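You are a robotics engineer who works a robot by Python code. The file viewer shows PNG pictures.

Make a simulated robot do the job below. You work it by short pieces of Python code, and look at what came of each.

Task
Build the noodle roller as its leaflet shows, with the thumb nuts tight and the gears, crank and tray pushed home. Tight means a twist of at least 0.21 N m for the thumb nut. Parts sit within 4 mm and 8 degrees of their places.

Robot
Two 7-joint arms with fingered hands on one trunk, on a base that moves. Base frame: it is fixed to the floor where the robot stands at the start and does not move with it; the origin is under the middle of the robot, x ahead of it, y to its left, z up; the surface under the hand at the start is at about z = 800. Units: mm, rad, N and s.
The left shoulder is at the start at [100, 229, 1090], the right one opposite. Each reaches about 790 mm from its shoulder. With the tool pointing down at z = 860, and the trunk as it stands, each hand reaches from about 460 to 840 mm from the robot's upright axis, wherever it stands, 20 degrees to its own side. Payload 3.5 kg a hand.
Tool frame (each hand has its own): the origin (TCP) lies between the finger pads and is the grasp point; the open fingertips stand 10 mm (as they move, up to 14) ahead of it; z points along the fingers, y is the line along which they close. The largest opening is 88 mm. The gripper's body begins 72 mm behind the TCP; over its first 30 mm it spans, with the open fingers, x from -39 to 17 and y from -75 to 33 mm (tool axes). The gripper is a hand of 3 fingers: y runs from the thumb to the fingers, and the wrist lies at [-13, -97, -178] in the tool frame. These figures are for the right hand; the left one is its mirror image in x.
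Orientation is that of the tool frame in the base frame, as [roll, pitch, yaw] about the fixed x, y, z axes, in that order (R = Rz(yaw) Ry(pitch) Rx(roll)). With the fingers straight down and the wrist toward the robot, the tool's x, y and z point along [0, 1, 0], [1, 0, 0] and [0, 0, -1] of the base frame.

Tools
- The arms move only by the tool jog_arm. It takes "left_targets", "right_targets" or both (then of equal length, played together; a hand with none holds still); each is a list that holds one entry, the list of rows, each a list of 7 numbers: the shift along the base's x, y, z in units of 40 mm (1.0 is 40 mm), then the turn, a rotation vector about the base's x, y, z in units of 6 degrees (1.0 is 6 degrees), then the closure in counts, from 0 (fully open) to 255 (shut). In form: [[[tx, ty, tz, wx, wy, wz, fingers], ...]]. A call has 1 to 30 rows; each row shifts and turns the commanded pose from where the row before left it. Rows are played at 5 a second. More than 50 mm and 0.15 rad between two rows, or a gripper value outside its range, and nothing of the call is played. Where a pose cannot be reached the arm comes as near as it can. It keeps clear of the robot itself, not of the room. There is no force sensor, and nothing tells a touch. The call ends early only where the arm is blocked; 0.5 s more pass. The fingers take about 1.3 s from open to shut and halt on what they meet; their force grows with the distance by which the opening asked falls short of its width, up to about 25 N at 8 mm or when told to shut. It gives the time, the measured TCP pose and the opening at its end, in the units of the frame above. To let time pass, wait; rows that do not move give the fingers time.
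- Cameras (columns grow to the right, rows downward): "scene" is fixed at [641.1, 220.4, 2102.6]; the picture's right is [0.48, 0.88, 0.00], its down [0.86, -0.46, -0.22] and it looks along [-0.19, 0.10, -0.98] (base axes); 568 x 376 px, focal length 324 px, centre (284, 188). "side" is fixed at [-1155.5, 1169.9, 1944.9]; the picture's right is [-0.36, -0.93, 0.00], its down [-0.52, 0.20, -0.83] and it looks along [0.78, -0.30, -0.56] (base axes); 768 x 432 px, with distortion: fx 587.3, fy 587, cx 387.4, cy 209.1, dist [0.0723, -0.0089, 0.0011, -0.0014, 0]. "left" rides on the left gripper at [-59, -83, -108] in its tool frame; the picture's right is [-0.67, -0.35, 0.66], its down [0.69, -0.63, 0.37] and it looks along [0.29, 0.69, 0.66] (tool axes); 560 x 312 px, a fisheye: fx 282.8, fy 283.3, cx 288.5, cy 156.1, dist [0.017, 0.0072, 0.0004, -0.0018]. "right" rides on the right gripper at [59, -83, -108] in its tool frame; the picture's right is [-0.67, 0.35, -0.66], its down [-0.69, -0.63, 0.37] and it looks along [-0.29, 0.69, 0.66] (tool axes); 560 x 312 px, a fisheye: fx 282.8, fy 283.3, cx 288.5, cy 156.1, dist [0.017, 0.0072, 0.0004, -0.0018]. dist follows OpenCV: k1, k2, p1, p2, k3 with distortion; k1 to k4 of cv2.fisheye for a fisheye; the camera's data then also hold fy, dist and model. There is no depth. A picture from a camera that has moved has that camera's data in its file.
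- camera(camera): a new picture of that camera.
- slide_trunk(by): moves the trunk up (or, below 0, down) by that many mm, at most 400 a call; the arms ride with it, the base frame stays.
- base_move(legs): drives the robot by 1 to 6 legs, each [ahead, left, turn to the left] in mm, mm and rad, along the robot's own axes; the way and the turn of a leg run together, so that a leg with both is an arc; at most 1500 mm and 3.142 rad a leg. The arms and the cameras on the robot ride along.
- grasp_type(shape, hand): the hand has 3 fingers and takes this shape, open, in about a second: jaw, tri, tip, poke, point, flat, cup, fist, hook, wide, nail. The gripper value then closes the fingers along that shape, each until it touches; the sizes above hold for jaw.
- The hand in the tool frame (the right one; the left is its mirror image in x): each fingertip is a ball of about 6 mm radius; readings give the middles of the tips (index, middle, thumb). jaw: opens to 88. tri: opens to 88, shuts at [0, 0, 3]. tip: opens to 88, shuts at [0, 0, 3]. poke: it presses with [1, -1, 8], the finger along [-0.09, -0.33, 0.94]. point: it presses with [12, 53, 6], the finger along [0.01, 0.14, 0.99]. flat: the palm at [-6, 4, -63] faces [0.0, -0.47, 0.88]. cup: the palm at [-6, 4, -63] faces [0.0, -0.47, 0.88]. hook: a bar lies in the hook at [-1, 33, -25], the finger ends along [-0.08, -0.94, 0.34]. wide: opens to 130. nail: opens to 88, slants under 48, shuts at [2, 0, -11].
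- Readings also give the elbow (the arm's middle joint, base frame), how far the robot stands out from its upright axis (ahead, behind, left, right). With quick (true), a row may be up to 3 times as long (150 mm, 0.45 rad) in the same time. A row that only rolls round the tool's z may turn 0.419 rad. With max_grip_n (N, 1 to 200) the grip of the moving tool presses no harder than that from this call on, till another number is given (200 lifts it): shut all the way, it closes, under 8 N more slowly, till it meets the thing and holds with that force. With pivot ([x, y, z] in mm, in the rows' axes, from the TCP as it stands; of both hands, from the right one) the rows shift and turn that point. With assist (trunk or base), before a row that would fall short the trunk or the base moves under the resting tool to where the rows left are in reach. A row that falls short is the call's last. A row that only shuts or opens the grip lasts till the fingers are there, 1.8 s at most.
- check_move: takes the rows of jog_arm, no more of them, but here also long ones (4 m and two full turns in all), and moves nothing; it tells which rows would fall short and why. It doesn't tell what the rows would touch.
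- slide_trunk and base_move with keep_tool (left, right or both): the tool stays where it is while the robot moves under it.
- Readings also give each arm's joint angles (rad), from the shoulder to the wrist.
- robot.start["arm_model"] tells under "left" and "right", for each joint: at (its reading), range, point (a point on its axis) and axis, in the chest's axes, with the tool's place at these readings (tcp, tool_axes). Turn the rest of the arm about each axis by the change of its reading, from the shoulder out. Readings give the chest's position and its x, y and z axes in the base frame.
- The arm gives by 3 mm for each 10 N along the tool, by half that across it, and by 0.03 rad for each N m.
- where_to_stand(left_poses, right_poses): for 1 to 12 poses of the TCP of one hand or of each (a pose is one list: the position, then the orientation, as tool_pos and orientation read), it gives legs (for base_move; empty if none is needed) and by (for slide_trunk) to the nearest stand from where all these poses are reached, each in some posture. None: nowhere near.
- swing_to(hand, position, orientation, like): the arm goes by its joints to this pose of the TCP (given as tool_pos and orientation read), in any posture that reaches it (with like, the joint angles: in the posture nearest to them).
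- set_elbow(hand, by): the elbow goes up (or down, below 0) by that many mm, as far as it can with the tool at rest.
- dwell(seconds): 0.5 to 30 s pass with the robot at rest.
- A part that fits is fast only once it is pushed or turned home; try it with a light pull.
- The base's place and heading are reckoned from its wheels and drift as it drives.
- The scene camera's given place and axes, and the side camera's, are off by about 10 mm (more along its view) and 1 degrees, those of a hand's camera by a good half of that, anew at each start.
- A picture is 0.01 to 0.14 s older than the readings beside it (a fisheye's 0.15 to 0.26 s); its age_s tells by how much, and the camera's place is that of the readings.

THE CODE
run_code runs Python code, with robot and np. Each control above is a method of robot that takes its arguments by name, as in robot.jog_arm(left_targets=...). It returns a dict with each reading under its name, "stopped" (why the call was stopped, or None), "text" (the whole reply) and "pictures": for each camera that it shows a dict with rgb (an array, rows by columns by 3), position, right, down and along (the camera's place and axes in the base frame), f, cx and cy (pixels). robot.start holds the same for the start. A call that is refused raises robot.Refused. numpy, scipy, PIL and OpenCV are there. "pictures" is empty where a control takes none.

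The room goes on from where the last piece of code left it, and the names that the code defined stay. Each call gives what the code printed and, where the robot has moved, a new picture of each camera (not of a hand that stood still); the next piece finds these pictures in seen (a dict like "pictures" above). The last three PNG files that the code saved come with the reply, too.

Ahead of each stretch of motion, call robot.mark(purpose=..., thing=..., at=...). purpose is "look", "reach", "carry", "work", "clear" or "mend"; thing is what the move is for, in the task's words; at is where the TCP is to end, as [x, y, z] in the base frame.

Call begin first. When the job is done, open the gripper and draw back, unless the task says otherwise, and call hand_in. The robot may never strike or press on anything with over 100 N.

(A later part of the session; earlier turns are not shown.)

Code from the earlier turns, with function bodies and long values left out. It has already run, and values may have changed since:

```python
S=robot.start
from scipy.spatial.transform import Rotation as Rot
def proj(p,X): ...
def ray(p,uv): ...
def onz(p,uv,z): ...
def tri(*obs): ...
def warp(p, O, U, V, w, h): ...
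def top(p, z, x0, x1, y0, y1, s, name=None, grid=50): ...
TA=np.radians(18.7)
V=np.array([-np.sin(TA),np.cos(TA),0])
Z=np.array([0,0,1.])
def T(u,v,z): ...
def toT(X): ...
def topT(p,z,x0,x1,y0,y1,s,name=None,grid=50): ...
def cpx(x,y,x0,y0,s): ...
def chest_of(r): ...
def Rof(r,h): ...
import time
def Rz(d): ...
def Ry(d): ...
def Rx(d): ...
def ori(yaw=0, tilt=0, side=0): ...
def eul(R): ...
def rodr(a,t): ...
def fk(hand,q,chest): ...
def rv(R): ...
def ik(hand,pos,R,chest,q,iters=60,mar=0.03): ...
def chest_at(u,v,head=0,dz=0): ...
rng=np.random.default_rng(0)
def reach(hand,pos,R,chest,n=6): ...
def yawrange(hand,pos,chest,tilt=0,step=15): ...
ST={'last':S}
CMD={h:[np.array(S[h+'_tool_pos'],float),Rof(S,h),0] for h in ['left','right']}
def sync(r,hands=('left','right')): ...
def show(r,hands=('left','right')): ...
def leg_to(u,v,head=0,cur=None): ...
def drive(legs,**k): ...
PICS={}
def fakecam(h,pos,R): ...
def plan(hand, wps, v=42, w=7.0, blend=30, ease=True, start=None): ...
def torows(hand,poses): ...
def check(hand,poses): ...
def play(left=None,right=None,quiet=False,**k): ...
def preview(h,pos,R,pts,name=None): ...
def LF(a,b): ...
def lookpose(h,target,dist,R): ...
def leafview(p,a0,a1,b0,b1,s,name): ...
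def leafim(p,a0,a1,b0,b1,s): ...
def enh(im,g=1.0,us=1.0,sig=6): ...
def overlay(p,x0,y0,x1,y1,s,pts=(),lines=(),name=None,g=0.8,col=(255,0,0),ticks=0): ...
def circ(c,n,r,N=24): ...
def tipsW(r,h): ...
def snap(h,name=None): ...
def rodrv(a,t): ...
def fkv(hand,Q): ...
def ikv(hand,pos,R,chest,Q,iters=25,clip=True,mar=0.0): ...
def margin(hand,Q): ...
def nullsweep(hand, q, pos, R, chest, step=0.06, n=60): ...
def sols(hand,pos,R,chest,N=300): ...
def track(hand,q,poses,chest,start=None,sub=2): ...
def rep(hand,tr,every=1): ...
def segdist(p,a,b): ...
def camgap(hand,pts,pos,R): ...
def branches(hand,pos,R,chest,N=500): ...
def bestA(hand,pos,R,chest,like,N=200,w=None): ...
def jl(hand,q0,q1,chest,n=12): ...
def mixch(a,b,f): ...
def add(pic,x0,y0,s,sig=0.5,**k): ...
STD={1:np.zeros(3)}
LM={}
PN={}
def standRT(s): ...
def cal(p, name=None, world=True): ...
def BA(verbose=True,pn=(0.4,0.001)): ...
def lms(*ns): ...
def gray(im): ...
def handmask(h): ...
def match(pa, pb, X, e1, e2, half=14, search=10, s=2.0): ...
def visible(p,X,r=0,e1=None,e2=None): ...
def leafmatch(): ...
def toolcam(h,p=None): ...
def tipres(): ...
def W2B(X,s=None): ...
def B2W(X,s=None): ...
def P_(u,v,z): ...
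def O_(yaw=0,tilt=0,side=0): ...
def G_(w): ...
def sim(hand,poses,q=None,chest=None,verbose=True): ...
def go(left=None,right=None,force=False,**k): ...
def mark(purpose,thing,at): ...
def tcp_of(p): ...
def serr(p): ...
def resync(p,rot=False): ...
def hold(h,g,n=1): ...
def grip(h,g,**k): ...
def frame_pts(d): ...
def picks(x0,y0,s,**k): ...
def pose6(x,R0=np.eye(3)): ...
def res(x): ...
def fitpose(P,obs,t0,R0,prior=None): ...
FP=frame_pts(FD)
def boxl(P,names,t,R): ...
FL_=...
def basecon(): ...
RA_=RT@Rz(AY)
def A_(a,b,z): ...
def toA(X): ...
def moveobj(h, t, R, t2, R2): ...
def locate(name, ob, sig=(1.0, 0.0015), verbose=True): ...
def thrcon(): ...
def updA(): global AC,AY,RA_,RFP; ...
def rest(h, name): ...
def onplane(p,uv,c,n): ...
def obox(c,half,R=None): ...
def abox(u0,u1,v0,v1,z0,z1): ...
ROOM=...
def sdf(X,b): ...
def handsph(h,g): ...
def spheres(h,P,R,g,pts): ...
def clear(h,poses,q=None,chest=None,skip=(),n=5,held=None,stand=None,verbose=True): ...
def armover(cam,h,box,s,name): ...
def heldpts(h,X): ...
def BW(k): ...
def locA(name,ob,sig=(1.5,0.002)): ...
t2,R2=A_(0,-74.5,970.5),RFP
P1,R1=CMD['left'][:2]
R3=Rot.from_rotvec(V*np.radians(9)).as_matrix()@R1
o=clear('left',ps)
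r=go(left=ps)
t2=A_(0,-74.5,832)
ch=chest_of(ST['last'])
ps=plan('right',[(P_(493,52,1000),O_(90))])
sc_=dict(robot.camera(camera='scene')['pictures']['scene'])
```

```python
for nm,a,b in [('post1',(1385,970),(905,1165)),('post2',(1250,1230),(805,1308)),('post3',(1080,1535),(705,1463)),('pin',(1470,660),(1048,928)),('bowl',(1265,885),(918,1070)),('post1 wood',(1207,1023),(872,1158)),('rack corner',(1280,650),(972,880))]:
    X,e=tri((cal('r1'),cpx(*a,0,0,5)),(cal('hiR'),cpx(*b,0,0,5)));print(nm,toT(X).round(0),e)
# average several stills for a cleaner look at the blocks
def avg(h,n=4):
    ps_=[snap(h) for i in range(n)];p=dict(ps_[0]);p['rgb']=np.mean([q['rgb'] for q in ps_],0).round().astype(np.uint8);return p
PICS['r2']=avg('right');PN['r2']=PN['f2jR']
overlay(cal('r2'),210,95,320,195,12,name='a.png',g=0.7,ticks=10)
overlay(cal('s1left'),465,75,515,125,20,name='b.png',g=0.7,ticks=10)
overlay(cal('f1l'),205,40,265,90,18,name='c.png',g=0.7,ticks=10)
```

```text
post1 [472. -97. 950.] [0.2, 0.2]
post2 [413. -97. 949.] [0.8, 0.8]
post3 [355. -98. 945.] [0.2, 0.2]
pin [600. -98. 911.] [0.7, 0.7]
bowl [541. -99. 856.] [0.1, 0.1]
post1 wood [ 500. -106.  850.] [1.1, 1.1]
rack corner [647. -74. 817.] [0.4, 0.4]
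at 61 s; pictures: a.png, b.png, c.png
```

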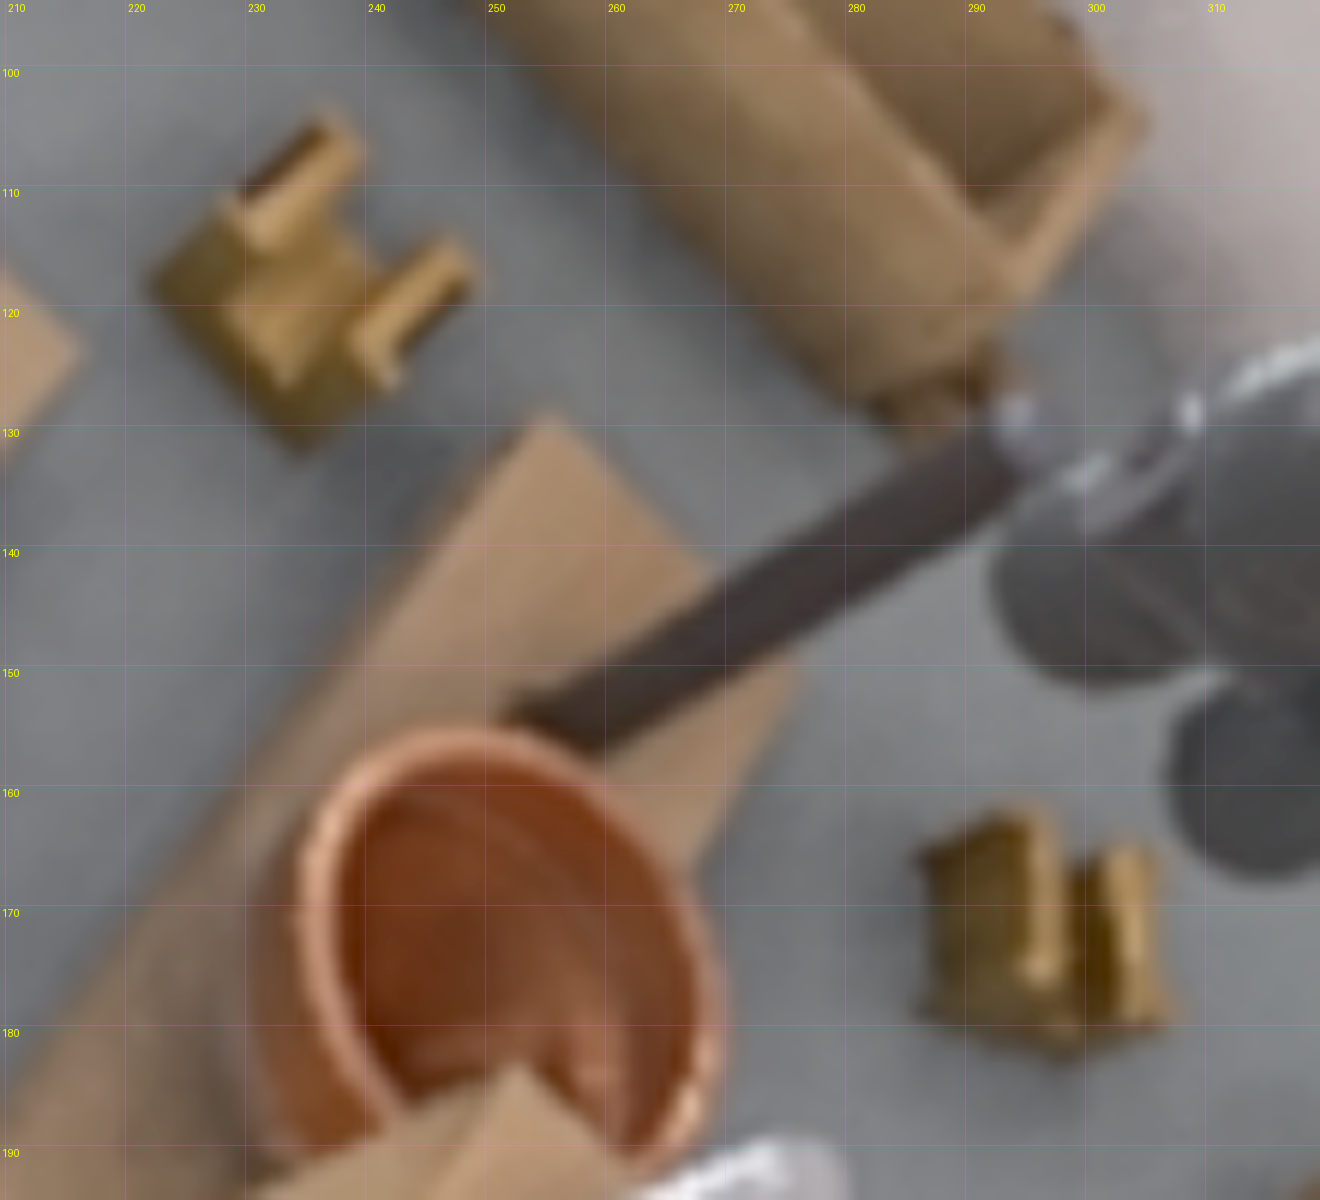

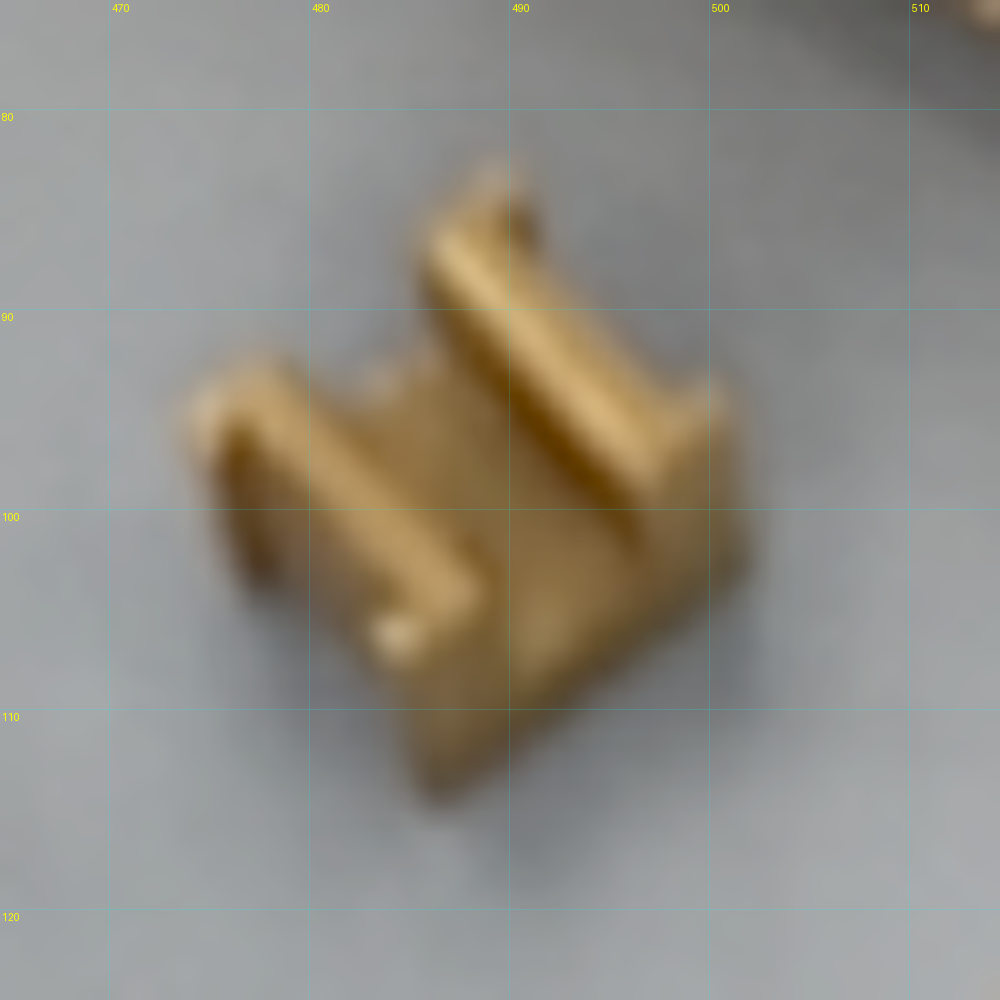

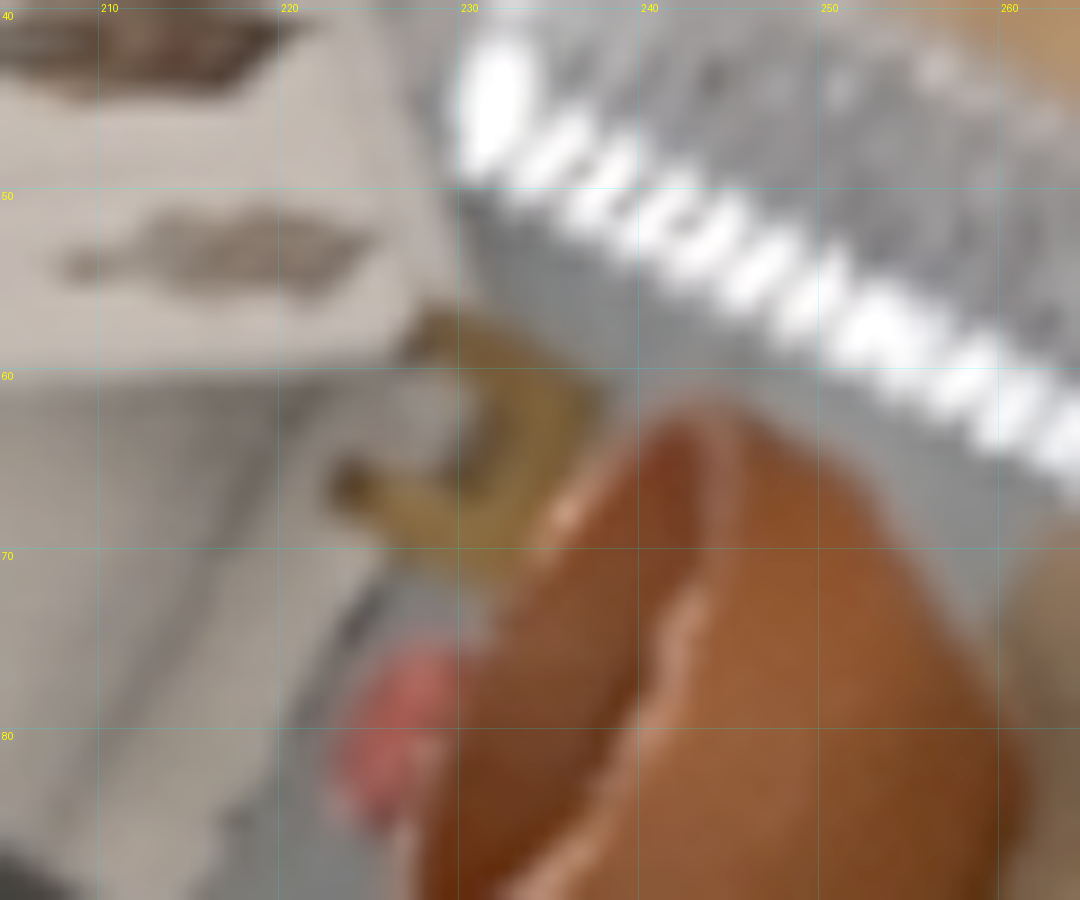

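```python
c=cal('r2')
for n,uv,z in [('botL',(145,288),800),('botR',(303,462),800),('topFL',(222,200),823),('topFR',(402,382),823),('topBL',(325,112),823),('topBR',(480,272),823),('B3 botBL',(918,858),800),('B3 botFL',(915,1015),800),('B3 botFR',(1075,1068),800),('B3 tBR',(1165,858),823),('B3 tFR',(1182,1018),823)]: print(n,toT(onz(c,cpx(*uv,210,95,12),z)).round(1))
c=cal('s1left')
for n,uv,z in [('botL',(432,805),800),('botR',(758,575),800),('topFL',(385,655),823),('topFR',(730,400),823),('topBL',(178,410),823),('topBR',(503,155),823)]: print('B1',n,toT(onz(c,cpx(*uv,465,75,20),z)).round(1))
ROOM['posts']=abox(280,488,-113,-82,800,927);ROOM['postpins']=abox(291,477,-102,-92,800,951);ROOM['rackpin']=abox(595,605,-103,-93,800,912);ROOM['bowl']=abox(510,572,-130,-68,800,860);ROOM['rack']=abox(245,648,-128,-73,800,818)
sc_=cal('sc2');print('leaf2 BL',toT(onz(sc_,proj(sc_,T(582,-381,815))[0],805)))
ROOM['leaf2']=obox(T(657,-591,935),[3,210,153],RA_@Ry(30));ROOM['leaf2foot']=abox(580,775,-800,-380,800,806)
ROOM['crank']=abox(635,742,-315,-243,800,824);ROOM['redcap']=abox(592,622,-297,-267,800,815)
qR=ST['last']['right_joint angles']
def trygrasp(h,G,R,q,name='',chest=None,start=None,via=None,d=70,skip=('table',),g=G_(45)):
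    ps=plan(h,(via or [])+[(G-R[:,2]*d+Z*60,R,g),(G-R[:,2]*d,R,g),(G,R,g)],start=start);print(name,end=' ');ok,q2=sim(h,ps,q,chest);clear(h,ps,q,chest,skip=skip,n=4);return q2
for tl,sd_ in [(0,0),(0,12),(-8,12),(0,20),(-10,20)]:
    trygrasp('right',P_(638,-37,810),O_(-5,tl,sd_),qR,'B2 %d %d'%(tl,sd_))
for yw in [35]:
    trygrasp('right',P_(649,-183,810),O_(yw,0,0),qR,'B3')
for tl,sd_ in [(0,0),(10,0),(0,-15),(0,15)]:
    trygrasp('right',P_(586,-342,810),O_(-80,tl,sd_),qR,'B4 %d %d'%(tl,sd_))
```

```text
botL [627.  -21.8 800. ]
botR [624.7 -53.6 800. ]
topFL [626.6 -20.2 823. ]
topFR [626.3 -53.8 823. ]
topBL [651.8 -22.3 823. ]
topBR [651.4 -52.7 823. ]
B3 botBL [ 653.8 -162.   800. ]
B3 botFL [ 630.7 -173.2  800. ]
B3 botFR [ 645.6 -201.3  800. ]
B3 tBR [ 667.6 -187.4  823. ]
B3 tFR [ 646.  -201.1  823. ]
B1 botL [252.6 627.3 800. ]
B1 botR [245.  596.2 800. ]
B1 topFL [253.1 628.5 823. ]
B1 topFR [245.9 596.1 823. ]
B1 topBL [279.  622.4 823. ]
B1 topBR [272.8 589.8 823. ]
leaf2 BL [ 581.22781033 -383.9157813   805.        ]
B2 0 0 right ok rows 11 min margin 0.15 j7 row 6 err 0.0 camgap 100 max dq 0.16 elbow zmin 1001 end elb [ 282. -166. 1001.] q [ 1.23  0.99 -0.92  1.34 -2.57  1.23 -2.72]
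  clear: [('frameR', (-10, 'cam', 10)), ('postpins', (-6, 'fore', 10)), ('rod54-74', (-2, 'cam', 10)), ('hopper', (11, 'fing', 10))]
B2 0 12 right ok rows 11 min margin 0.16 j7 row 6 err 0.0 camgap 100 max dq 0.16 elbow zmin 994 end elb [ 268. -179.  994.] q [ 1.16  1.03 -0.85  1.31 -2.33  1.06 -2.74]
  clear: [('rackpin', (-11, 'palm', 10)), ('postpins', (-10, 'fore', 10)), ('posts', (10, 'fore', 10)), ('hopper', (11, 'fing', 10))]
B2 -8 12 right NOT OK rows 11 min margin -0.05 j7 row 7 err 0.0 camgap 100 max dq 0.22 elbow zmin 1001 end elb [ 286. -161. 1001.] q [ 1.24  0.97 -0.86  1.15 -2.23  1.21 -2.94]
  clear: [('rackpin', (-12, 'palm', 10)), ('postpins', (0, 'fore', 10)), ('hopper', (5, 'fing', 9)), ('wood', (17, 'thumb', 10))]
B2 0 20 right ok rows 11 min margin 0.13 j7 row 7 err 0.0 camgap 100 max dq 0.17 elbow zmin 989 end elb [ 261. -185.  989.] q [ 1.12  1.04 -0.81  1.28 -2.15  0.96 -2.78]
  clear: [('rackpin', (-25, 'palm', 10)), ('postpins', (-12, 'fore', 10)), ('posts', (3, 'fore', 10)), ('hopper', (12, 'fing', 10))]
B2 -10 20 right NOT OK rows 11 min margin -0.17 j7 row 7 err 0.0 camgap 100 max dq 0.25 elbow zmin 997 end elb [ 285. -161.  997.] q [ 1.22  0.96 -0.82  1.07 -2.03  1.17 -3.05]
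  clear: [('rackpin', (-28, 'palm', 10)), ('hopper', (4, 'fing', 9)), ('postpins', (5, 'fore', 10)), ('wood', (17, 'thumb', 10))]
B3 right NOT OK rows 12 min margin -1.68 j7 row 10 err 3.3 camgap 86 max dq 0.40 elbow zmin 1026 end elb [ 316. -125. 1026.] q [ 1.4   0.87 -0.87  0.28 -1.63  1.32 -4.63]
  clear: [('hopper', (14, 'fing', 11)), ('postpins', (24, 'upper', 11)), ('rack', (36, 'fing', 11)), ('crank', (36, 'thumb', 11))]
B4 0 0 right NOT OK rows 16 min margin 0.03 j5 row 12 err 0.0 camgap 100 max dq 0.26 elbow zmin 1020 end elb [ 281. -173. 1020.] q [ 1.28  1.04 -0.91  0.64 -2.81  1.53 -2.24]
  clear: [('leaf2', (-10, 'fing', 15)), ('leaf2foot', (4, 'fing', 15)), ('redcap', (12, 'thumb', 15)), ('millbase', (42, 'palm', 15))]
B4 10 0 right NOT OK rows 16 min margin -0.15 j5 row 12 err 0.0 camgap 100 max dq 0.21 elbow zmin 1011 end elb [ 270. -183. 1011.] q [ 1.22  1.07 -0.94  0.82 -3.01  1.58 -2.08]
  clear: [('leaf2', (-3, 'fing', 15)), ('leaf2foot', (5, 'fing', 15)), ('redcap', (11, 'thumb', 15)), ('millbase', (36, 'palm', 15))]
B4 0 -15 right NOT OK rows 16 min margin -0.44 j5 row 15 err 45.7 camgap 100 max dq 0.78 elbow zmin 1052 end elb [ 345.  -68. 1052.] q [ 1.55  0.69 -0.56 -0.12 -3.3   1.43 -2.57]
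  clear: [('leaf2', (-8, 'fing', 14)), ('leaf2foot', (4, 'fing', 15)), ('redcap', (10, 'thumb', 15)), ('postpins', (22, 'fore', 15))]
B4 0 15 right ok rows 16 min margin 0.18 j5 row 15 err 0.0 camgap 100 max dq 0.16 elbow zmin 1022 end elb [ 230. -220. 1022.] q [ 1.1   1.23 -0.89  1.   -2.68  1.33 -1.86]
  clear: [('leaf2', (-5, 'fing', 15)), ('leaf2foot', (4, 'fing', 15)), ('redcap', (14, 'thumb', 15)), ('millbase', (23, 'palm', 15))]
at 61 s; pictures: none, as the robot has not moved
```

```python
def handsph(h,g):
    w=88*(1-g/255);y=w/2+6;sx=1 if h=='right' else -1;o=[];pip=min(53,22+0.62*y)
    for x in(5,-9):
        for f in np.linspace(0,1,4): o.append(('fing',[x*sx,y*(1-f)+pip*f,3-30*f],6+3*f))
        o.append(('fing',[x*sx,(pip+32)/2,-45],9));o.append(('knuck',[x*sx,30,-62],12))
    for f in np.linspace(0,1,5): o.append(('thumb',[0,-y*(1-f)-(24+0.35*y)*f,3-50*f],6+6*f))
    o+=[('thumb',[0,-38,-72],19),('palm',[-8*sx,8,-85],25),('palm',[-11*sx,-20,-95],27),('palm',[-11*sx,-45,-112],36),('cam',[60*sx,-87,-113],17),('cam',[40*sx,-85,-135],13)]
    return [a[0] for a in o],np.array([a[1] for a in o],float),np.array([a[2] for a in o],float)
def spheres(h,P,R,g,pts):
    n,X,r_=handsph(h,g);X=X@R.T+P;n=list(n);X=list(X);r_=list(r_)
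    for nm,a,b,ra,k in(('upper',1,3,50,5),('fore',3,4,45,2),('fore',4,5,40,5),('wrist',5,6,44,2)):
        for f in np.linspace(0,1,k): n.append(nm);X.append(pts[a]*(1-f)+pts[b]*f);r_.append(ra)
    return n,np.array(X),np.array(r_)
CHL=chest_of(S);CHH=(np.array([45.5-70.5,1.4,1324.1]),Ry(0.7))
def chest_at(u,v,head=0,dz=0):
    cp,cR=mixch(CHL,CHH,dz/250);R=Rz(np.degrees(TA)+head)
    return R@(cp-np.array([-1.9,1,0]))+T(u,v,0),R@cR
def posecl(h,P,R,g,pts,skip=()):
    nm,X,r_=spheres(h,P,R,g,pts);best=(1e9,)
    for k,b in ROOM.items():
        if k in skip: continue
        d=sdf(X,b)-r_;j=d.argmin()
        if d[j]<best[0]: best=(round(float(d[j])),k,nm[j])
    return best
def family(h,P,R,chest,like,g=G_(40),skip=('table','leaf2foot'),N=40,mmin=0.15):
    Q=np.array(like)+rng.normal(0,0.45,(N,7));Q,e,pts=ikv(h,P,R,chest,Q,20);ok=(e<0.5)&(margin(h,Q)[0]>mmin)&(np.sign(Q[:,4])==np.sign(like[4]))&(np.sign(Q[:,5])==np.sign(like[5]))&(Q[:,2]<0.3)
    out=[(posecl(h,P,R,g,pt,skip),toT(pt[3]).round(0),q.round(2)) for q,pt in zip(Q[ok],pts[ok])]
    return sorted(out,key=lambda a:-a[0][0])
lA=np.array([1.8,1.1,-1.4,1.3,1.7,-1.3,1.0])
t0=time.time()
for bv in [60,0]:
  for dz in [0,60]:
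    ch=chest_at(-40,bv,0,dz);print('--- stand',bv,dz)
    for nm,P,oris in [('B2',T(638.5,-37.5,810),[(-2,0,4),(4,0,2),(4,-6,2),(4,6,2)]),('B3',T(649.5,-181.5,810),[(29,0,0),(29,6,0)]),('B4',T(586,-342,810),[(102,0,0),(102,0,-12),(102,0,12)]),('slotL',A_(22,74.5,918),[(91,0,0)]),('slotR',A_(-22,-74.5,918),[(91,0,0)])]:
        for o in oris:
            f=family('right',P,ori(*o),ch,lA,skip=('table','leaf2foot','frameL' if nm=='slotL' else '','frameR' if nm=='slotR' else ''));print(nm,o,len(f),f[0] if f else '')
print(time.time()-t0)
```

```text
--- stand 60 0
B2 (-2, 0, 4) 38 ((3, 'rackpin', 'palm'), array([ 357., -263., 1072.]), array([ 1.7 ,  0.75, -1.58,  1.35,  1.32, -1.07,  1.59]))
B2 (4, 0, 2) 40 ((3, 'rackpin', 'palm'), array([ 349., -272., 1024.]), array([ 1.51,  0.73, -1.26,  1.34,  1.25, -1.22,  1.38]))
B2 (4, -6, 2) 40 ((5, 'rackpin', 'palm'), array([ 357., -257., 1049.]), array([ 1.62,  0.71, -1.4 ,  1.23,  1.47, -1.18,  1.28]))
B2 (4, 6, 2) 39 ((3, 'rackpin', 'palm'), array([ 357., -251., 1116.]), array([ 1.88,  0.75, -1.91,  1.43,  1.17, -0.82,  1.73]))
B3 (29, 0, 0) 40 ((16, 'hopper', 'fing'), array([ 310., -351., 1034.]), array([ 1.41,  1.01, -1.21,  1.21,  1.75, -0.9 ,  0.23]))
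B3 (29, 6, 0) 38 ((19, 'hopper', 'fing'), array([ 285., -340.,  940.]), array([ 1.05,  0.82, -0.51,  1.28,  1.42, -1.18,  0.22]))
B4 (102, 0, 0) 0 
B4 (102, 0, -12) 13 ((1, 'leaf2', 'thumb'), array([ 317., -337., 1019.]), array([ 1.36,  0.92, -0.84,  0.4 ,  2.63, -2.01, -1.47]))
B4 (102, 0, 12) 0 
slotL (91, 0, 0) 38 ((16, 'rod5474', 'palm'), array([ 367., -129., 1057.]), array([ 1.74,  0.3 , -1.05,  1.04,  2.11, -1.38, -0.18]))
slotR (91, 0, 0) 39 ((25, 'rod-54-74', 'knuck'), array([ 344., -294., 1094.]), array([ 1.71,  0.88, -1.26,  1.66,  2.26, -1.17, -0.21]))
--- stand 60 60
B2 (-2, 0, 4) 37 ((3, 'rackpin', 'palm'), array([ 329., -245., 1044.]), array([ 1.35,  0.58, -1.22,  1.13,  1.1 , -1.13,  1.4 ]))
B2 (4, 0, 2) 38 ((3, 'rackpin', 'palm'), array([ 352., -193., 1158.]), array([ 1.84,  0.51, -2.19,  1.12,  1.48, -0.53,  1.47]))
B2 (4, -6, 2) 40 ((5, 'rackpin', 'palm'), array([ 338., -229., 1062.]), array([ 1.44,  0.55, -1.31,  1.  ,  1.35, -1.09,  1.14]))
B2 (4, 6, 2) 39 ((3, 'rackpin', 'palm'), array([ 343., -243., 1107.]), array([ 1.6 ,  0.64, -1.74,  1.22,  1.05, -0.8 ,  1.61]))
B3 (29, 0, 0) 39 ((16, 'hopper', 'fing'), array([ 299., -317., 1040.]), array([ 1.21,  0.8 , -1.  ,  0.97,  1.65, -0.91,  0.05]))
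B3 (29, 6, 0) 35 ((19, 'hopper', 'fing'), array([ 298., -335., 1070.]), array([ 1.31,  0.9 , -1.34,  1.06,  1.79, -0.57, -0.  ]))
B4 (102, 0, 0) 0 
B4 (102, 0, -12) 0 
B4 (102, 0, 12) 0 
slotL (91, 0, 0) 36 ((16, 'rod5474', 'palm'), array([ 344., -115., 1097.]), array([ 1.63,  0.22, -1.14,  0.88,  2.12, -1.26, -0.37]))
slotR (91, 0, 0) 36 ((25, 'rod-54-74', 'knuck'), array([ 326., -283., 1079.]), array([ 1.4 ,  0.73, -1.06,  1.56,  2.07, -1.29, -0.22]))
--- stand 0 0
B2 (-2, 0, 4) 39 ((3, 'rackpin', 'palm'), array([ 359., -281., 1007.]), array([ 1.52,  0.54, -1.19,  1.23,  1.19, -1.36,  1.56]))
B2 (4, 0, 2) 39 ((3, 'rackpin', 'palm'), array([ 360., -283., 1015.]), array([ 1.54,  0.56, -1.23,  1.23,  1.22, -1.29,  1.43]))
B2 (4, -6, 2) 38 ((5, 'rackpin', 'palm'), array([ 368., -265., 1055.]), array([ 1.7 ,  0.55, -1.47,  1.11,  1.5 , -1.18,  1.35]))
B2 (4, 6, 2) 40 ((3, 'rackpin', 'palm'), array([ 365., -286., 1064.]), array([ 1.72,  0.62, -1.59,  1.33,  1.16, -1.07,  1.67]))
B3 (29, 0, 0) 38 ((16, 'hopper', 'fing'), array([ 326., -384., 1025.]), array([ 1.43,  0.9 , -1.18,  1.24,  1.61, -0.95,  0.43]))
B3 (29, 6, 0) 35 ((19, 'hopper', 'fing'), array([ 314., -400., 1015.]), array([ 1.36,  0.94, -1.13,  1.33,  1.48, -0.83,  0.45]))
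B4 (102, 0, 0) 0 
B4 (102, 0, -12) 17 ((1, 'leaf2', 'thumb'), array([ 297., -422., 1010.]), array([ 1.27,  1.01, -0.87,  0.81,  2.58, -1.77, -1.33]))
B4 (102, 0, 12) 0 
slotL (91, 0, 0) 39 ((16, 'rod5474', 'palm'), array([ 348., -118., 1078.]), array([ 1.88,  0.09, -1.15,  0.7 ,  2.22, -1.32, -0.31]))
slotR (91, 0, 0) 37 ((25, 'rod-54-74', 'knuck'), array([ 357., -283., 1002.]), array([ 1.47,  0.53, -0.8 ,  1.54,  2.  , -1.6 ,  0.08]))
--- stand 0 60
B2 (-2, 0, 4) 38 ((3, 'rackpin', 'palm'), array([ 345., -251., 1072.]), array([ 1.52,  0.44, -1.47,  1.  ,  1.2 , -1.04,  1.52]))
B2 (4, 0, 2) 36 ((3, 'rackpin', 'palm'), array([ 347., -251., 1080.]), array([ 1.55,  0.45, -1.54,  1.  ,  1.25, -0.97,  1.38]))
B2 (4, -6, 2) 37 ((5, 'rackpin', 'palm'), array([ 333., -232., 1031.]), array([ 1.37,  0.32, -1.01,  0.85,  1.15, -1.24,  1.12]))
B2 (4, 6, 2) 38 ((3, 'rackpin', 'palm'), array([ 353., -224., 1141.]), array([ 1.8 ,  0.41, -2.1 ,  1.1 ,  1.21, -0.65,  1.79]))
B3 (29, 0, 0) 36 ((16, 'hopper', 'fing'), array([ 321., -353., 1074.]), array([ 1.4 ,  0.77, -1.39,  1.01,  1.71, -0.72,  0.23]))
B3 (29, 6, 0) 30 ((19, 'hopper', 'fing'), array([ 298., -368., 1025.]), array([ 1.18,  0.75, -0.98,  1.1 ,  1.41, -0.8 ,  0.25]))
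B4 (102, 0, 0) 0 
B4 (102, 0, -12) 0 
B4 (102, 0, 12) 0 
slotL (91, 0, 0) 38 ((16, 'rod5474', 'palm'), array([ 310.,  -81., 1112.]), array([ 1.76, -0.09, -1.08,  0.38,  2.18, -1.3 , -0.55]))
slotR (91, 0, 0) 38 ((25, 'rod-54-74', 'knuck'), array([ 344., -294., 1103.]), array([ 1.55,  0.6 , -1.22,  1.45,  2.08, -1.15, -0.22]))
2.418450355529785
at 61 s; pictures: none, as the robot has not moved
```

```python
def handcl(h,P,R,g,skip=('table','leaf2foot'),n=3):
    nm,X,r_=handsph(h,g);X=X@R.T+P;sx=1 if h=='right' else -1
    X=np.vstack([X,P+R@[-13*sx,-97,-178],P+R@[-12*sx,-63,-134]]);r_=np.r_[r_,44,44];nm=nm+['wrist']*2;o=[]
    for k,b in ROOM.items():
        if k in skip: continue
        d=sdf(X,b)-r_;j=d.argmin();o.append((round(float(d[j]),1),k,nm[j]))
    return sorted(o)[:n]
res=[(handcl('right',T(638.5,-37.5,810),ori(y,t_,s_),G_(40)),(y,t_,s_)) for y in(-8,-2.5,3) for t_ in(-14,-10,-6,0) for s_ in(-8,-4,0,4)]
for a in sorted(res,key=lambda a:-a[0][0][0])[:6]: print(a)
res=[(handcl('right',T(586,-342,810),ori(y,t_,s_),G_(38)),(y,t_,s_)) for y in(96,102,-78) for t_ in(-10,-5,0,5,10) for s_ in(-25,-15,0,15,25)]
for a in sorted(res,key=lambda a:-a[0][0][0])[:14]: print(a)
for bv in[40,10,-20]:
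  for o in[(102,-5,-15),(102,-10,-15),(102,-5,-25),(96,-5,-20)]:
    f=family('right',T(586,-342,810),ori(*o),chest_at(-35,bv),np.array([1.4,1,-1,0.8,2.5,-1.8,-1.2]));print(bv,o,len(f),f[0] if f else '')
```

```text
([(9.4, 'frameR', 'cam'), (9.6, 'hopper', 'fing'), (11.0, 'rackpin', 'palm')], (3, -10, 0))
([(8.4, 'frameR', 'cam'), (9.6, 'hopper', 'fing'), (15.2, 'rackpin', 'palm')], (-8, -10, 0))
([(7.6, 'frameR', 'cam'), (9.0, 'rackpin', 'palm'), (11.2, 'hopper', 'fing')], (3, -6, 0))
([(7.5, 'hopper', 'fing'), (8.4, 'rackpin', 'palm'), (19.2, 'rack', 'fing')], (-8, -14, 4))
([(7.4, 'frameR', 'cam'), (8.8, 'hopper', 'fing'), (14.4, 'rod54-74', 'cam')], (-8, -10, -8))
([(7.4, 'rackpin', 'palm'), (8.1, 'frameR', 'cam'), (13.8, 'hopper', 'fing')], (3, 0, 0))
([(6.9, 'leaf2', 'thumb'), (7.9, 'redcap', 'fing'), (14.5, 'millbase', 'knuck')], (102, -10, -25))
([(6.1, 'leaf2', 'thumb'), (8.2, 'redcap', 'fing'), (18.2, 'millbase', 'knuck')], (96, -5, -25))
([(6.1, 'redcap', 'fing'), (7.3, 'leaf2', 'thumb'), (24.1, 'millbase', 'knuck')], (102, -10, -15))
([(6.0, 'redcap', 'fing'), (7.4, 'leaf2', 'thumb'), (18.1, 'millbase', 'knuck')], (96, -10, -25))
([(6.0, 'leaf2', 'thumb'), (7.4, 'redcap', 'fing'), (28.5, 'millbase', 'knuck')], (96, -5, -15))
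([(5.3, 'leaf2', 'thumb'), (9.0, 'redcap', 'fing'), (15.3, 'millbase', 'knuck')], (102, -5, -25))
([(4.6, 'leaf2', 'thumb'), (8.1, 'redcap', 'fing'), (25.5, 'millbase', 'knuck')], (102, -5, -15))
([(4.5, 'leaf2', 'thumb'), (9.6, 'redcap', 'fing'), (18.7, 'millbase', 'knuck')], (96, 0, -25))
([(4.4, 'redcap', 'fing'), (7.4, 'leaf2', 'thumb'), (27.8, 'millbase', 'knuck')], (96, -10, -15))
([(3.4, 'leaf2', 'thumb'), (8.8, 'redcap', 'fing'), (29.5, 'millbase', 'knuck')], (96, 0, -15))
([(3.0, 'redcap', 'fing'), (3.9, 'leaf2', 'wrist'), (38.4, 'millbase', 'knuck')], (102, -10, 0))
([(2.9, 'leaf2', 'palm'), (5.0, 'redcap', 'fing'), (36.1, 'crank', 'fing')], (96, -5, 0))
([(2.5, 'leaf2', 'thumb'), (10.6, 'redcap', 'fing'), (16.3, 'millbase', 'knuck')], (102, 0, -25))
([(2.3, 'leaf2', 'fing'), (10.5, 'millbase', 'palm'), (15.0, 'redcap', 'thumb')], (-78, 10, 25))
40 (102, -5, -15) 29 ((4, 'leaf2', 'thumb'), array([ 282., -400.,  997.]), array([ 1.15,  1.04, -0.64,  0.88,  2.39, -1.79, -1.32]))
40 (102, -10, -15) 32 ((6, 'redcap', 'fing'), array([ 277., -413., 1030.]), array([ 1.26,  1.16, -0.99,  1.  ,  2.46, -1.55, -1.38]))
40 (102, -5, -25) 31 ((5, 'leaf2', 'thumb'), array([ 250., -426.,  988.]), array([ 1.01,  1.12, -0.58,  1.08,  2.35, -1.55, -1.47]))
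40 (96, -5, -20) 31 ((5, 'leaf2', 'thumb'), array([ 256., -417.,  977.]), array([ 1.  ,  1.06, -0.47,  1.07,  2.24, -1.64, -1.27]))
10 (102, -5, -15) 30 ((4, 'leaf2', 'thumb'), array([ 281., -428.,  989.]), array([ 1.12,  1.02, -0.61,  0.99,  2.33, -1.75, -1.24]))
10 (102, -10, -15) 33 ((6, 'redcap', 'fing'), array([ 282., -441., 1053.]), array([ 1.39,  1.19, -1.26,  1.1 ,  2.55, -1.38, -1.41]))
10 (102, -5, -25) 31 ((5, 'leaf2', 'thumb'), array([ 258., -462., 1043.]), array([ 1.26,  1.26, -1.15,  1.19,  2.6 , -1.22, -1.63]))
10 (96, -5, -20) 32 ((5, 'leaf2', 'thumb'), array([ 260., -425.,  941.]), array([ 0.93,  0.91, -0.22,  1.16,  2.06, -1.79, -1.1 ]))
-20 (102, -5, -15) 31 ((4, 'leaf2', 'thumb'), array([ 283., -462., 1006.]), array([ 1.19,  1.07, -0.83,  1.08,  2.39, -1.58, -1.26]))
-20 (102, -10, -15) 32 ((6, 'redcap', 'fing'), array([ 287., -467., 1059.]), array([ 1.43,  1.18, -1.32,  1.17,  2.52, -1.3 , -1.36]))
-20 (102, -5, -25) 38 ((5, 'leaf2', 'thumb'), array([ 256., -487., 1008.]), array([ 1.1 ,  1.17, -0.83,  1.26,  2.36, -1.31, -1.42]))
-20 (96, -5, -20) 32 ((5, 'leaf2', 'thumb'), array([ 265., -485., 1030.]), array([ 1.22,  1.21, -1.02,  1.25,  2.4 , -1.24, -1.32]))
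at 61 s; pictures: none, as the robot has not moved
```

```python
ch=chest_of(ST['last']);qR=np.array(ST['last']['right_joint angles'])
for tg,o in [(T(520,100,1150),ori(0,-10)),(T(450,-100,1200),ori(60))]:
    q1,pts=bestA('right',tg,o,ch,np.array([1.8,1.4,-1.3,1.8,1.8,-1.3,1.2]));print(q1.round(2));jl('right',qR,q1,ch,9)
P1,R1=CMD['left'][:2]
ps=plan('left',[(P1+Z*120,R1,G_(45)),(P_(470,330,1060),O_(-60)),(P_(430,640,1060),O_(-20))],blend=50);sim('left',ps);clear('left',ps[2:])
```

```text
[ 2.3   1.09 -1.45  1.46  2.33 -1.88  1.47]
0.0 tcp [ 391.  -60. 1043.] z [ 0.  0. -1.] wrist [ 294.  -72. 1221.] elb [  79. -259. 1180.] cg 100
0.12 tcp [ 409.   53. 1100.] z [-0.06  0.73 -0.68] wrist [ 321.  -76. 1230.] elb [ 109. -259. 1168.] cg 100
0.25 tcp [ 436.  110. 1213.] z [-0.01  1.    0.08] wrist [ 349.  -72. 1239.] elb [ 141. -254. 1162.] cg 100
0.38 tcp [ 492.   94. 1313.] z [0.29 0.65 0.71] wrist [ 377.  -60. 1250.] elb [ 172. -243. 1162.] cg 100
0.5 tcp [ 567.   47. 1341.] z [0.72 0.05 0.69] wrist [ 402.  -41. 1263.] elb [ 202. -225. 1169.] cg 100
0.62 tcp [ 623.   20. 1298.] z [ 0.94 -0.32  0.1 ] wrist [ 424.  -16. 1278.] elb [ 228. -203. 1183.] cg 100
0.75 tcp [ 630.   29. 1225.] z [ 0.75 -0.34 -0.57] wrist [ 441.   15. 1297.] elb [ 249. -176. 1202.] cg 100
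0.88 tcp [ 588.   63. 1168.] z [ 0.28 -0.17 -0.94] wrist [ 452.   50. 1318.] elb [ 264. -146. 1224.] cg 100
1.0 tcp [ 520.  100. 1150.] z [-0.17 -0.   -0.98] wrist [ 455.   87. 1342.] elb [ 271. -112. 1250.] cg 100
[ 2.94  1.46 -2.47  1.25 -0.99  1.76  1.68]
0.0 tcp [ 391.  -60. 1043.] z [ 0.  0. -1.] wrist [ 294.  -72. 1221.] elb [  79. -259. 1180.] cg 100
0.12 tcp [ 413.  -45. 1051.] z [-0.    0.47 -0.88] wrist [ 324.  -93. 1228.] elb [  97. -260. 1173.] cg 100
0.25 tcp [ 441.  -39. 1064.] z [ 0.18  0.73 -0.65] wrist [ 354. -109. 1234.] elb [ 116. -257. 1172.] cg 100
0.38 tcp [ 468.  -43. 1075.] z [ 0.46  0.74 -0.49] wrist [ 382. -120. 1242.] elb [ 134. -250. 1179.] cg 100
0.5 tcp [ 487.  -56. 1083.] z [ 0.69  0.54 -0.48] wrist [ 406. -129. 1254.] elb [ 149. -241. 1192.] cg 100
0.62 tcp [ 493.  -71. 1093.] z [ 0.75  0.24 -0.62] wrist [ 424. -139. 1272.] elb [ 159. -230. 1210.] cg 100
0.75 tcp [ 486.  -86. 1113.] z [ 0.6  -0.02 -0.8 ] wrist [ 433. -151. 1298.] elb [ 161. -217. 1233.] cg 92
0.88 tcp [ 470.  -95. 1148.] z [ 0.3  -0.13 -0.95] wrist [ 431. -168. 1334.] elb [ 156. -203. 1257.] cg 76
1.0 tcp [ 450. -100. 1200.] z [ 0. -0. -1.] wrist [ 412. -190. 1378.] elb [ 142. -190. 1282.] cg 74
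left ok rows 19 min margin 0.51 j5 row 18 err 0.0 camgap 97 max dq 0.15 elbow zmin 1025 end elb [  72.  770. 1194.] q [ 1.03  2.04 -0.54  1.92  2.35 -1.21  0.39]
  clear: [('rod-54-74', (47, 'fing', 0)), ('rod54-74', (48, 'fing', 0)), ('frameR', (54, 'thumb', 0)), ('rod-5474', (68, 'thumb', 3)), ('rod5474', (82, 'fing', 5))]
at 61 s; pictures: none, as the robot has not moved
```

```python
P1,R1=CMD['left'][:2]
mark('clear','second side frame',P_(440,620,1050))
r=play(left=[(P1+Z*4,R1,G_(45))],quiet=True)
P1=CMD['left'][0]
psl=plan('left',[(P1+Z*115,R1,G_(45)),(P_(470,330,1050),O_(-65)),(P_(440,620,1050),O_(-45))],blend=50)
psr=plan('right',[(P_(420,-60,1160),None,G_(45))],v=14)
clear('left',psl[2:]);r=go(left=psl,right=psr)
snap('left','a1L');snap('right','a1R')
mark('reach','bearing block',P_(638,-37,810))
r=drive([leg_to(-38,25,0)]);ST['stand']=2;STD[2]=np.zeros(3)
rest('left','a2L');snap('right','a2R')
```

```text
clear: [('rod-54-74', (49, 'fing', 0)), ('rod54-74', (50, 'fing', 0)), ('frameR', (58, 'fing', 0)), ('rod-5474', (63, 'thumb', 3)), ('rod5474', (78, 'fing', 4))]
left ok rows 18 min margin 0.33 j5 row 17 err 0.0 camgap 97 max dq 0.15 elbow zmin 1027 end elb [ 119.  782. 1144.] q [ 0.88  1.8  -0.28  1.78  2.53 -1.46  0.04]
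right NOT OK rows 10 min margin -0.09 j7 row 9 err 0.0 camgap 100 max dq 0.07 elbow zmin 1166 end elb [ 162. -243. 1173.] q [ 1.7   1.65 -0.64  1.92 -2.2   2.08 -3.1 ]
Traceback (most recent call last):
  File "code68", line 8, in <module>
    clear('left',psl[2:]);r=go(left=psl,right=psr)
                            ~~^^^^^^^^^^^^^^^^^^^^
  File "code29", line 24, in go
    if not ok and not force: raise RuntimeError('path not ok')
                             ^^^^^^^^^^^^^^^^^^^^^^^^^^^^^^^^^
RuntimeError: path not ok
at 62 s; pictures: scene, left, side
```

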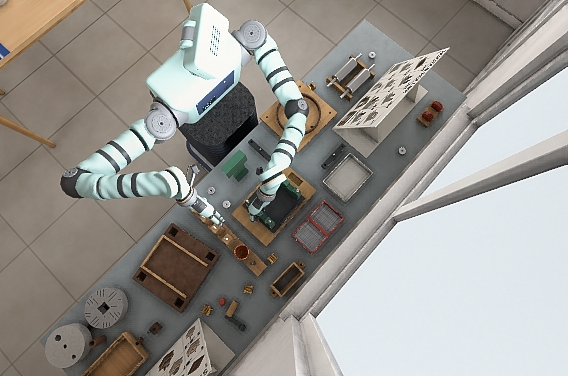

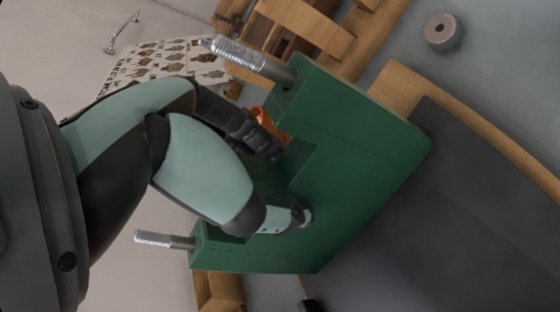

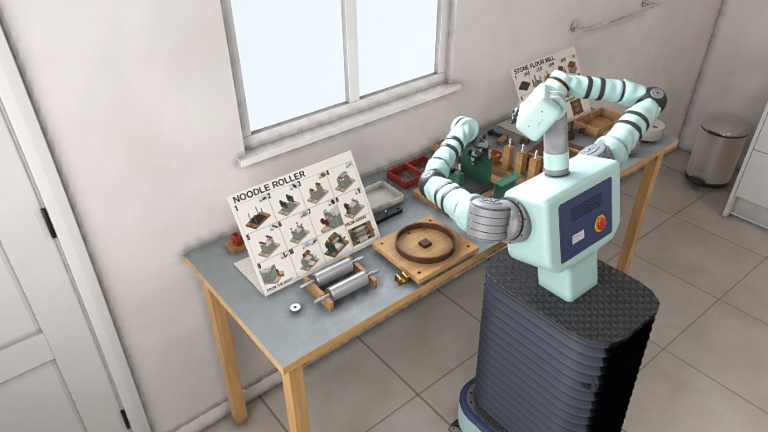

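```python
print(ST['last']['left_width'],ST['last']['left_fingertips'])
r=play(left=hold('left',G_(45)));assert r['left_width']>35
psr=plan('right',[(P_(400,-90,1160),O_(-25),G_(45))],v=14)
r=go(left=psl,right=psr)
snap('left','a1L');snap('right','a1R')
mark('reach','bearing block',P_(638,-37,810))
r=drive([leg_to(-38,25,0)]);ST['stand']=2;STD[2]=np.zeros(3)
rest('left','a2L');snap('right','a2R')
```

```text
17.9 [[-5.2, 14.1, 3.3], [8.6, 14.0, 2.8], [0.9, -17.7, 1.6]]
t 62.2 stopped None base [-128.2, 231.6, 0.318] chest [-82.7, 245.4, 1070.4]
left T [491.9  50.9 901.3] err [-1.   0.7  1.3] rot err [-0.05  0.03  0.04] w 43.0 elb [ 347.  410. 1013.] q [ 1.62  0.13 -0.9   1.13  1.61 -1.3  -0.07]
left ok rows 18 min margin 0.33 j5 row 17 err 0.0 camgap 97 max dq 0.15 elbow zmin 1027 end elb [ 119.  782. 1144.] q [ 0.88  1.79 -0.28  1.78  2.53 -1.47  0.04]
right NOT OK rows 10 min margin 0.06 j7 row 9 err 0.1 camgap 100 max dq 0.11 elbow zmin 1170 end elb [ 151. -244. 1181.] q [ 1.79  1.69 -0.72  1.99 -2.52  2.41 -2.94]
Traceback (most recent call last):
  File "code69", line 5, in <module>
    r=go(left=psl,right=psr)
  File "code29", line 24, in go
    if not ok and not force: raise RuntimeError('path not ok')
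                             ^^^^^^^^^^^^^^^^^^^^^^^^^^^^^^^^^
RuntimeError: path not ok
at 62 s; pictures: scene, left, side
```

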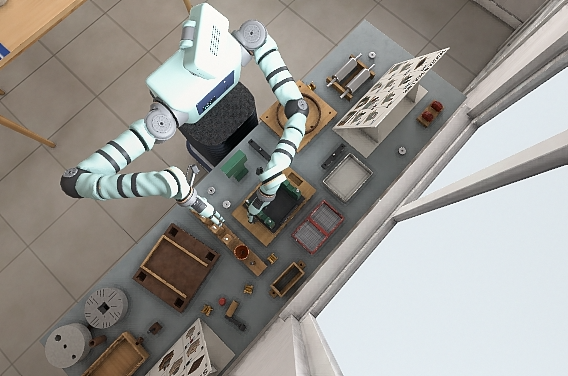

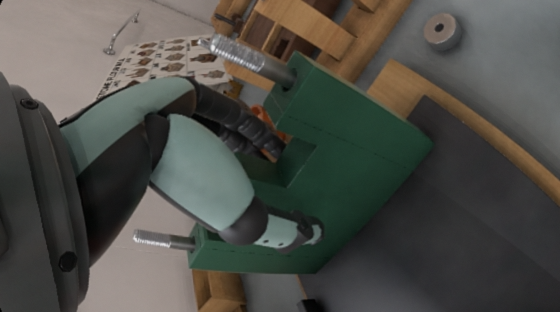

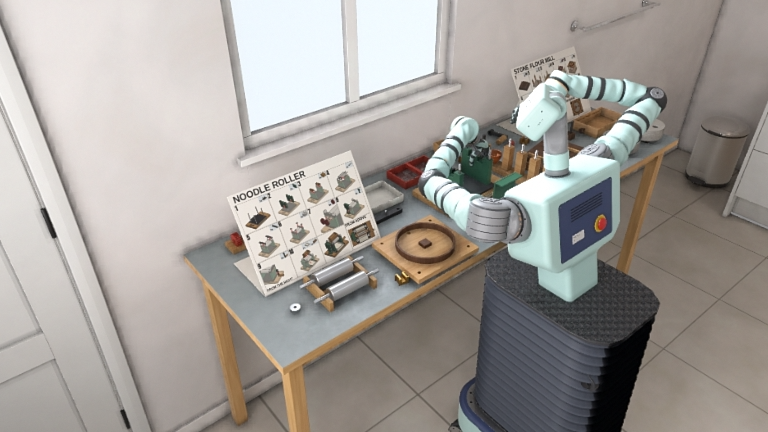

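```python
best=None
for yw in(0,-15):
  for tl in(15,30):
    for sd_ in(0,20):
        c=plan('right',[(P_(420,-60,1160),O_(yw,tl,sd_),G_(45))],v=14);ok,q=sim('right',c,verbose=False);m=margin('right',q)[0];print(yw,tl,sd_,ok,round(m,2))
        if ok and (best is None or m>best[0]): best=(m,c)
psr=best[1];sim('right',psr)
r=go(left=psl,right=psr)
snap('left','a1L');snap('right','a1R')
mark('reach','bearing block',P_(638,-37,810))
r=drive([leg_to(-38,25,0)]);ST['stand']=2;STD[2]=np.zeros(3)
rest('left','a2L');snap('right','a2R')
```

```text
0 15 0 True 0.19
0 15 20 True 0.38
0 30 0 True 0.19
0 30 20 True 0.21
-15 15 0 True 0.28
-15 15 20 True 0.34
-15 30 0 True 0.15
-15 30 20 True 0.13
right ok rows 10 min margin 0.24 j4 row 0 err 0.0 camgap 100 max dq 0.05 elbow zmin 1180 end elb [  45. -254. 1194.] q [ 1.44  2.07 -0.64  2.09 -1.58  1.13 -2.62]
left ok rows 18 min margin 0.33 j5 row 17 err 0.0 camgap 97 max dq 0.15 elbow zmin 1027 end elb [ 119.  782. 1144.] q [ 0.88  1.79 -0.28  1.78  2.53 -1.47  0.04]
right ok rows 10 min margin 0.24 j4 row 0 err 0.0 camgap 100 max dq 0.05 elbow zmin 1180 end elb [  45. -254. 1194.] q [ 1.44  2.07 -0.64  2.09 -1.58  1.13 -2.62]
t 66.9 stopped None base [-128.2, 231.6, 0.318] chest [-84.3, 247.5, 1069.7]
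left T [ 441.1  621.3 1051. ] err [1.1 1.3 1. ] rot err [ 0.02 -0.23  0.18] w 43.5 elb [ 114.  782. 1151.] q [ 0.97  1.83 -0.38  1.78  2.54 -1.44  0.03]
right T [ 420.3  -60.5 1159.2] err [ 0.3 -0.5 -0.8] rot err [-0.23 -0.26  0.01] w 44.6 elb [  42. -250. 1196.] q [ 1.42  2.08 -0.62  2.08 -1.56  1.12 -2.63]
t 68.8 stopped None base [-45.4, 7.5, 0.326] chest [-0.4, 27.0, 1069.1]
left T [ 446.7  389.2 1050.7] err [0. 0. 0.] rot err [0. 0. 0.] w 43.5 elb [ 123.  546. 1147.] q [ 0.97  1.82 -0.38  1.78  2.54 -1.46  0.04]
right T [ 431.6 -293.2 1160.5] err [0. 0. 0.] rot err [0. 0. 0.] w 44.6 elb [  55. -488. 1194.] q [ 1.42  2.09 -0.62  2.08 -1.55  1.12 -2.64]
left settled [ 447.5  389.1 1051.6] err [ 0.8 -0.1  0.9] [ 0.07 -0.   -0.05]
at 69 s; pictures: scene, right, left, side
```

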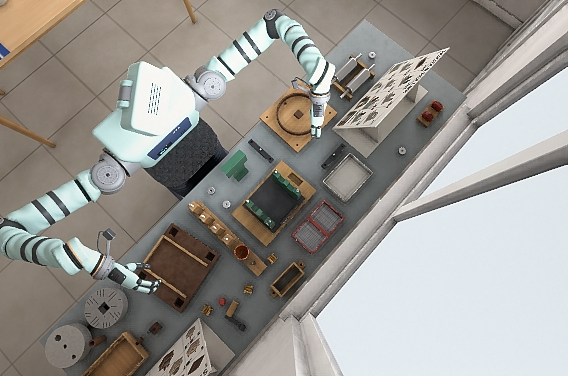

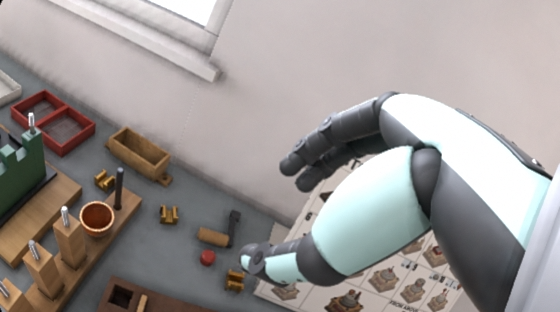

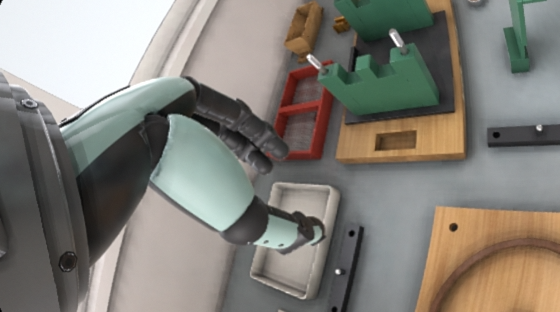

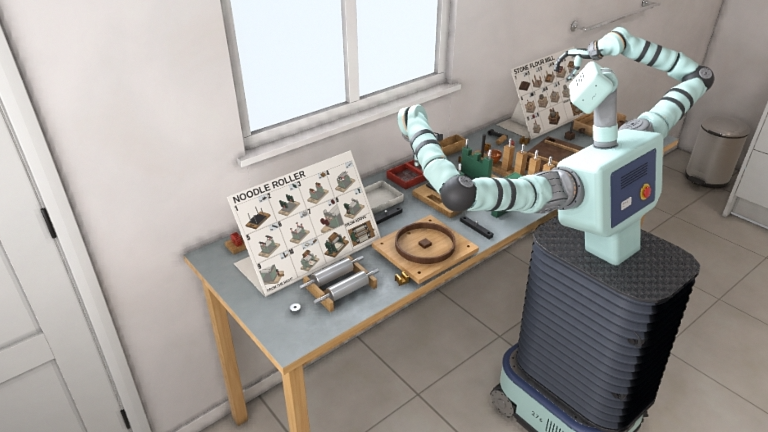

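```python
ch=chest_of(ST['last'])
tgt=P_(560,-120,1130);Rt_=O_(0,-4)
q1,pts=bestA('right',tgt,Rt_,ch,np.array([2.1,1.1,-1.45,1.5,2.0,-1.6,1.5]));print(q1.round(2),toT(pts[3]))
st=[tgt,Rt_,G_(45)];G=P_(638.5,-37.5,810);RB=O_(-2.5,-9,0)
ps=plan('right',[(G-RB[:,2]*130,RB),(G,RB,G_(40))],start=st);sim('right',ps,q1);clear('right',ps,q1)
r=robot.swing_to(hand='right',position=list(tgt),orientation=eul(Rt_),like=list(q1));ST['last']=r
CMD['right']=[tgt,Rt_,G_(45)];show(r)
rest('right','b2a')
overlay(cal('a2L'),260,0,560,312,4,{k:LM[k] for k in ['wFL','wBL','kFL','kFR','kBL','kBR','pFL','pBL','rFL','rBL','c1B','c2L','c2R','mBR','svBL','svBR','hL']},name='a.png',g=0.7)
overlay(cal('b2a'),0,0,320,312,4,{k:LM[k] for k in ['wBR','wFR','rFR','rBR','svBL','svBR','hL','n1']},name='b.png',g=0.7)
```

```text
[ 2.24  1.07 -1.44  1.48  2.14 -1.73  1.45] [ 291.80750601 -339.94000281 1238.21234891]
right ok rows 10 min margin 0.76 j1 row 0 err 0.0 camgap 100 max dq 0.13 elbow zmin 1074 end elb [ 369. -239. 1074.] q [ 1.76  0.56 -1.59  1.09  1.62 -1.21  1.42]
  clear: [('table', (-3, 'fing', 9)), ('frameR', (5, 'cam', 9)), ('hopper', (7, 'fing', 8)), ('rackpin', (13, 'palm', 9)), ('rod54-74', (14, 'cam', 9))]
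t 73.3 stopped None base [-45.6, 7.7, 0.326] chest [1.6, 25.2, 1069.8]
left T [ 447.5  386.5 1050.9] err [ 0.8 -2.7  0.2] rot err [ 0.2  -0.04 -0.06] w 43.5 elb [ 123.  542. 1152.] q [ 0.97  1.82 -0.38  1.78  2.55 -1.45  0.04]
right T [ 559.4 -119.2 1129.3] err [-0.6  0.8 -0.7] rot err [0.06 0.16 0.22] w 45.1 elb [ 290. -343. 1239.] q [ 2.25  1.06 -1.43  1.49  2.14 -1.75  1.46]
right settled [ 559.6 -119.  1129.6] err [-0.4  1.  -0.4] [0.02 0.1  0.17]
at 73 s; pictures: scene, right, side, a.png, b.png
```

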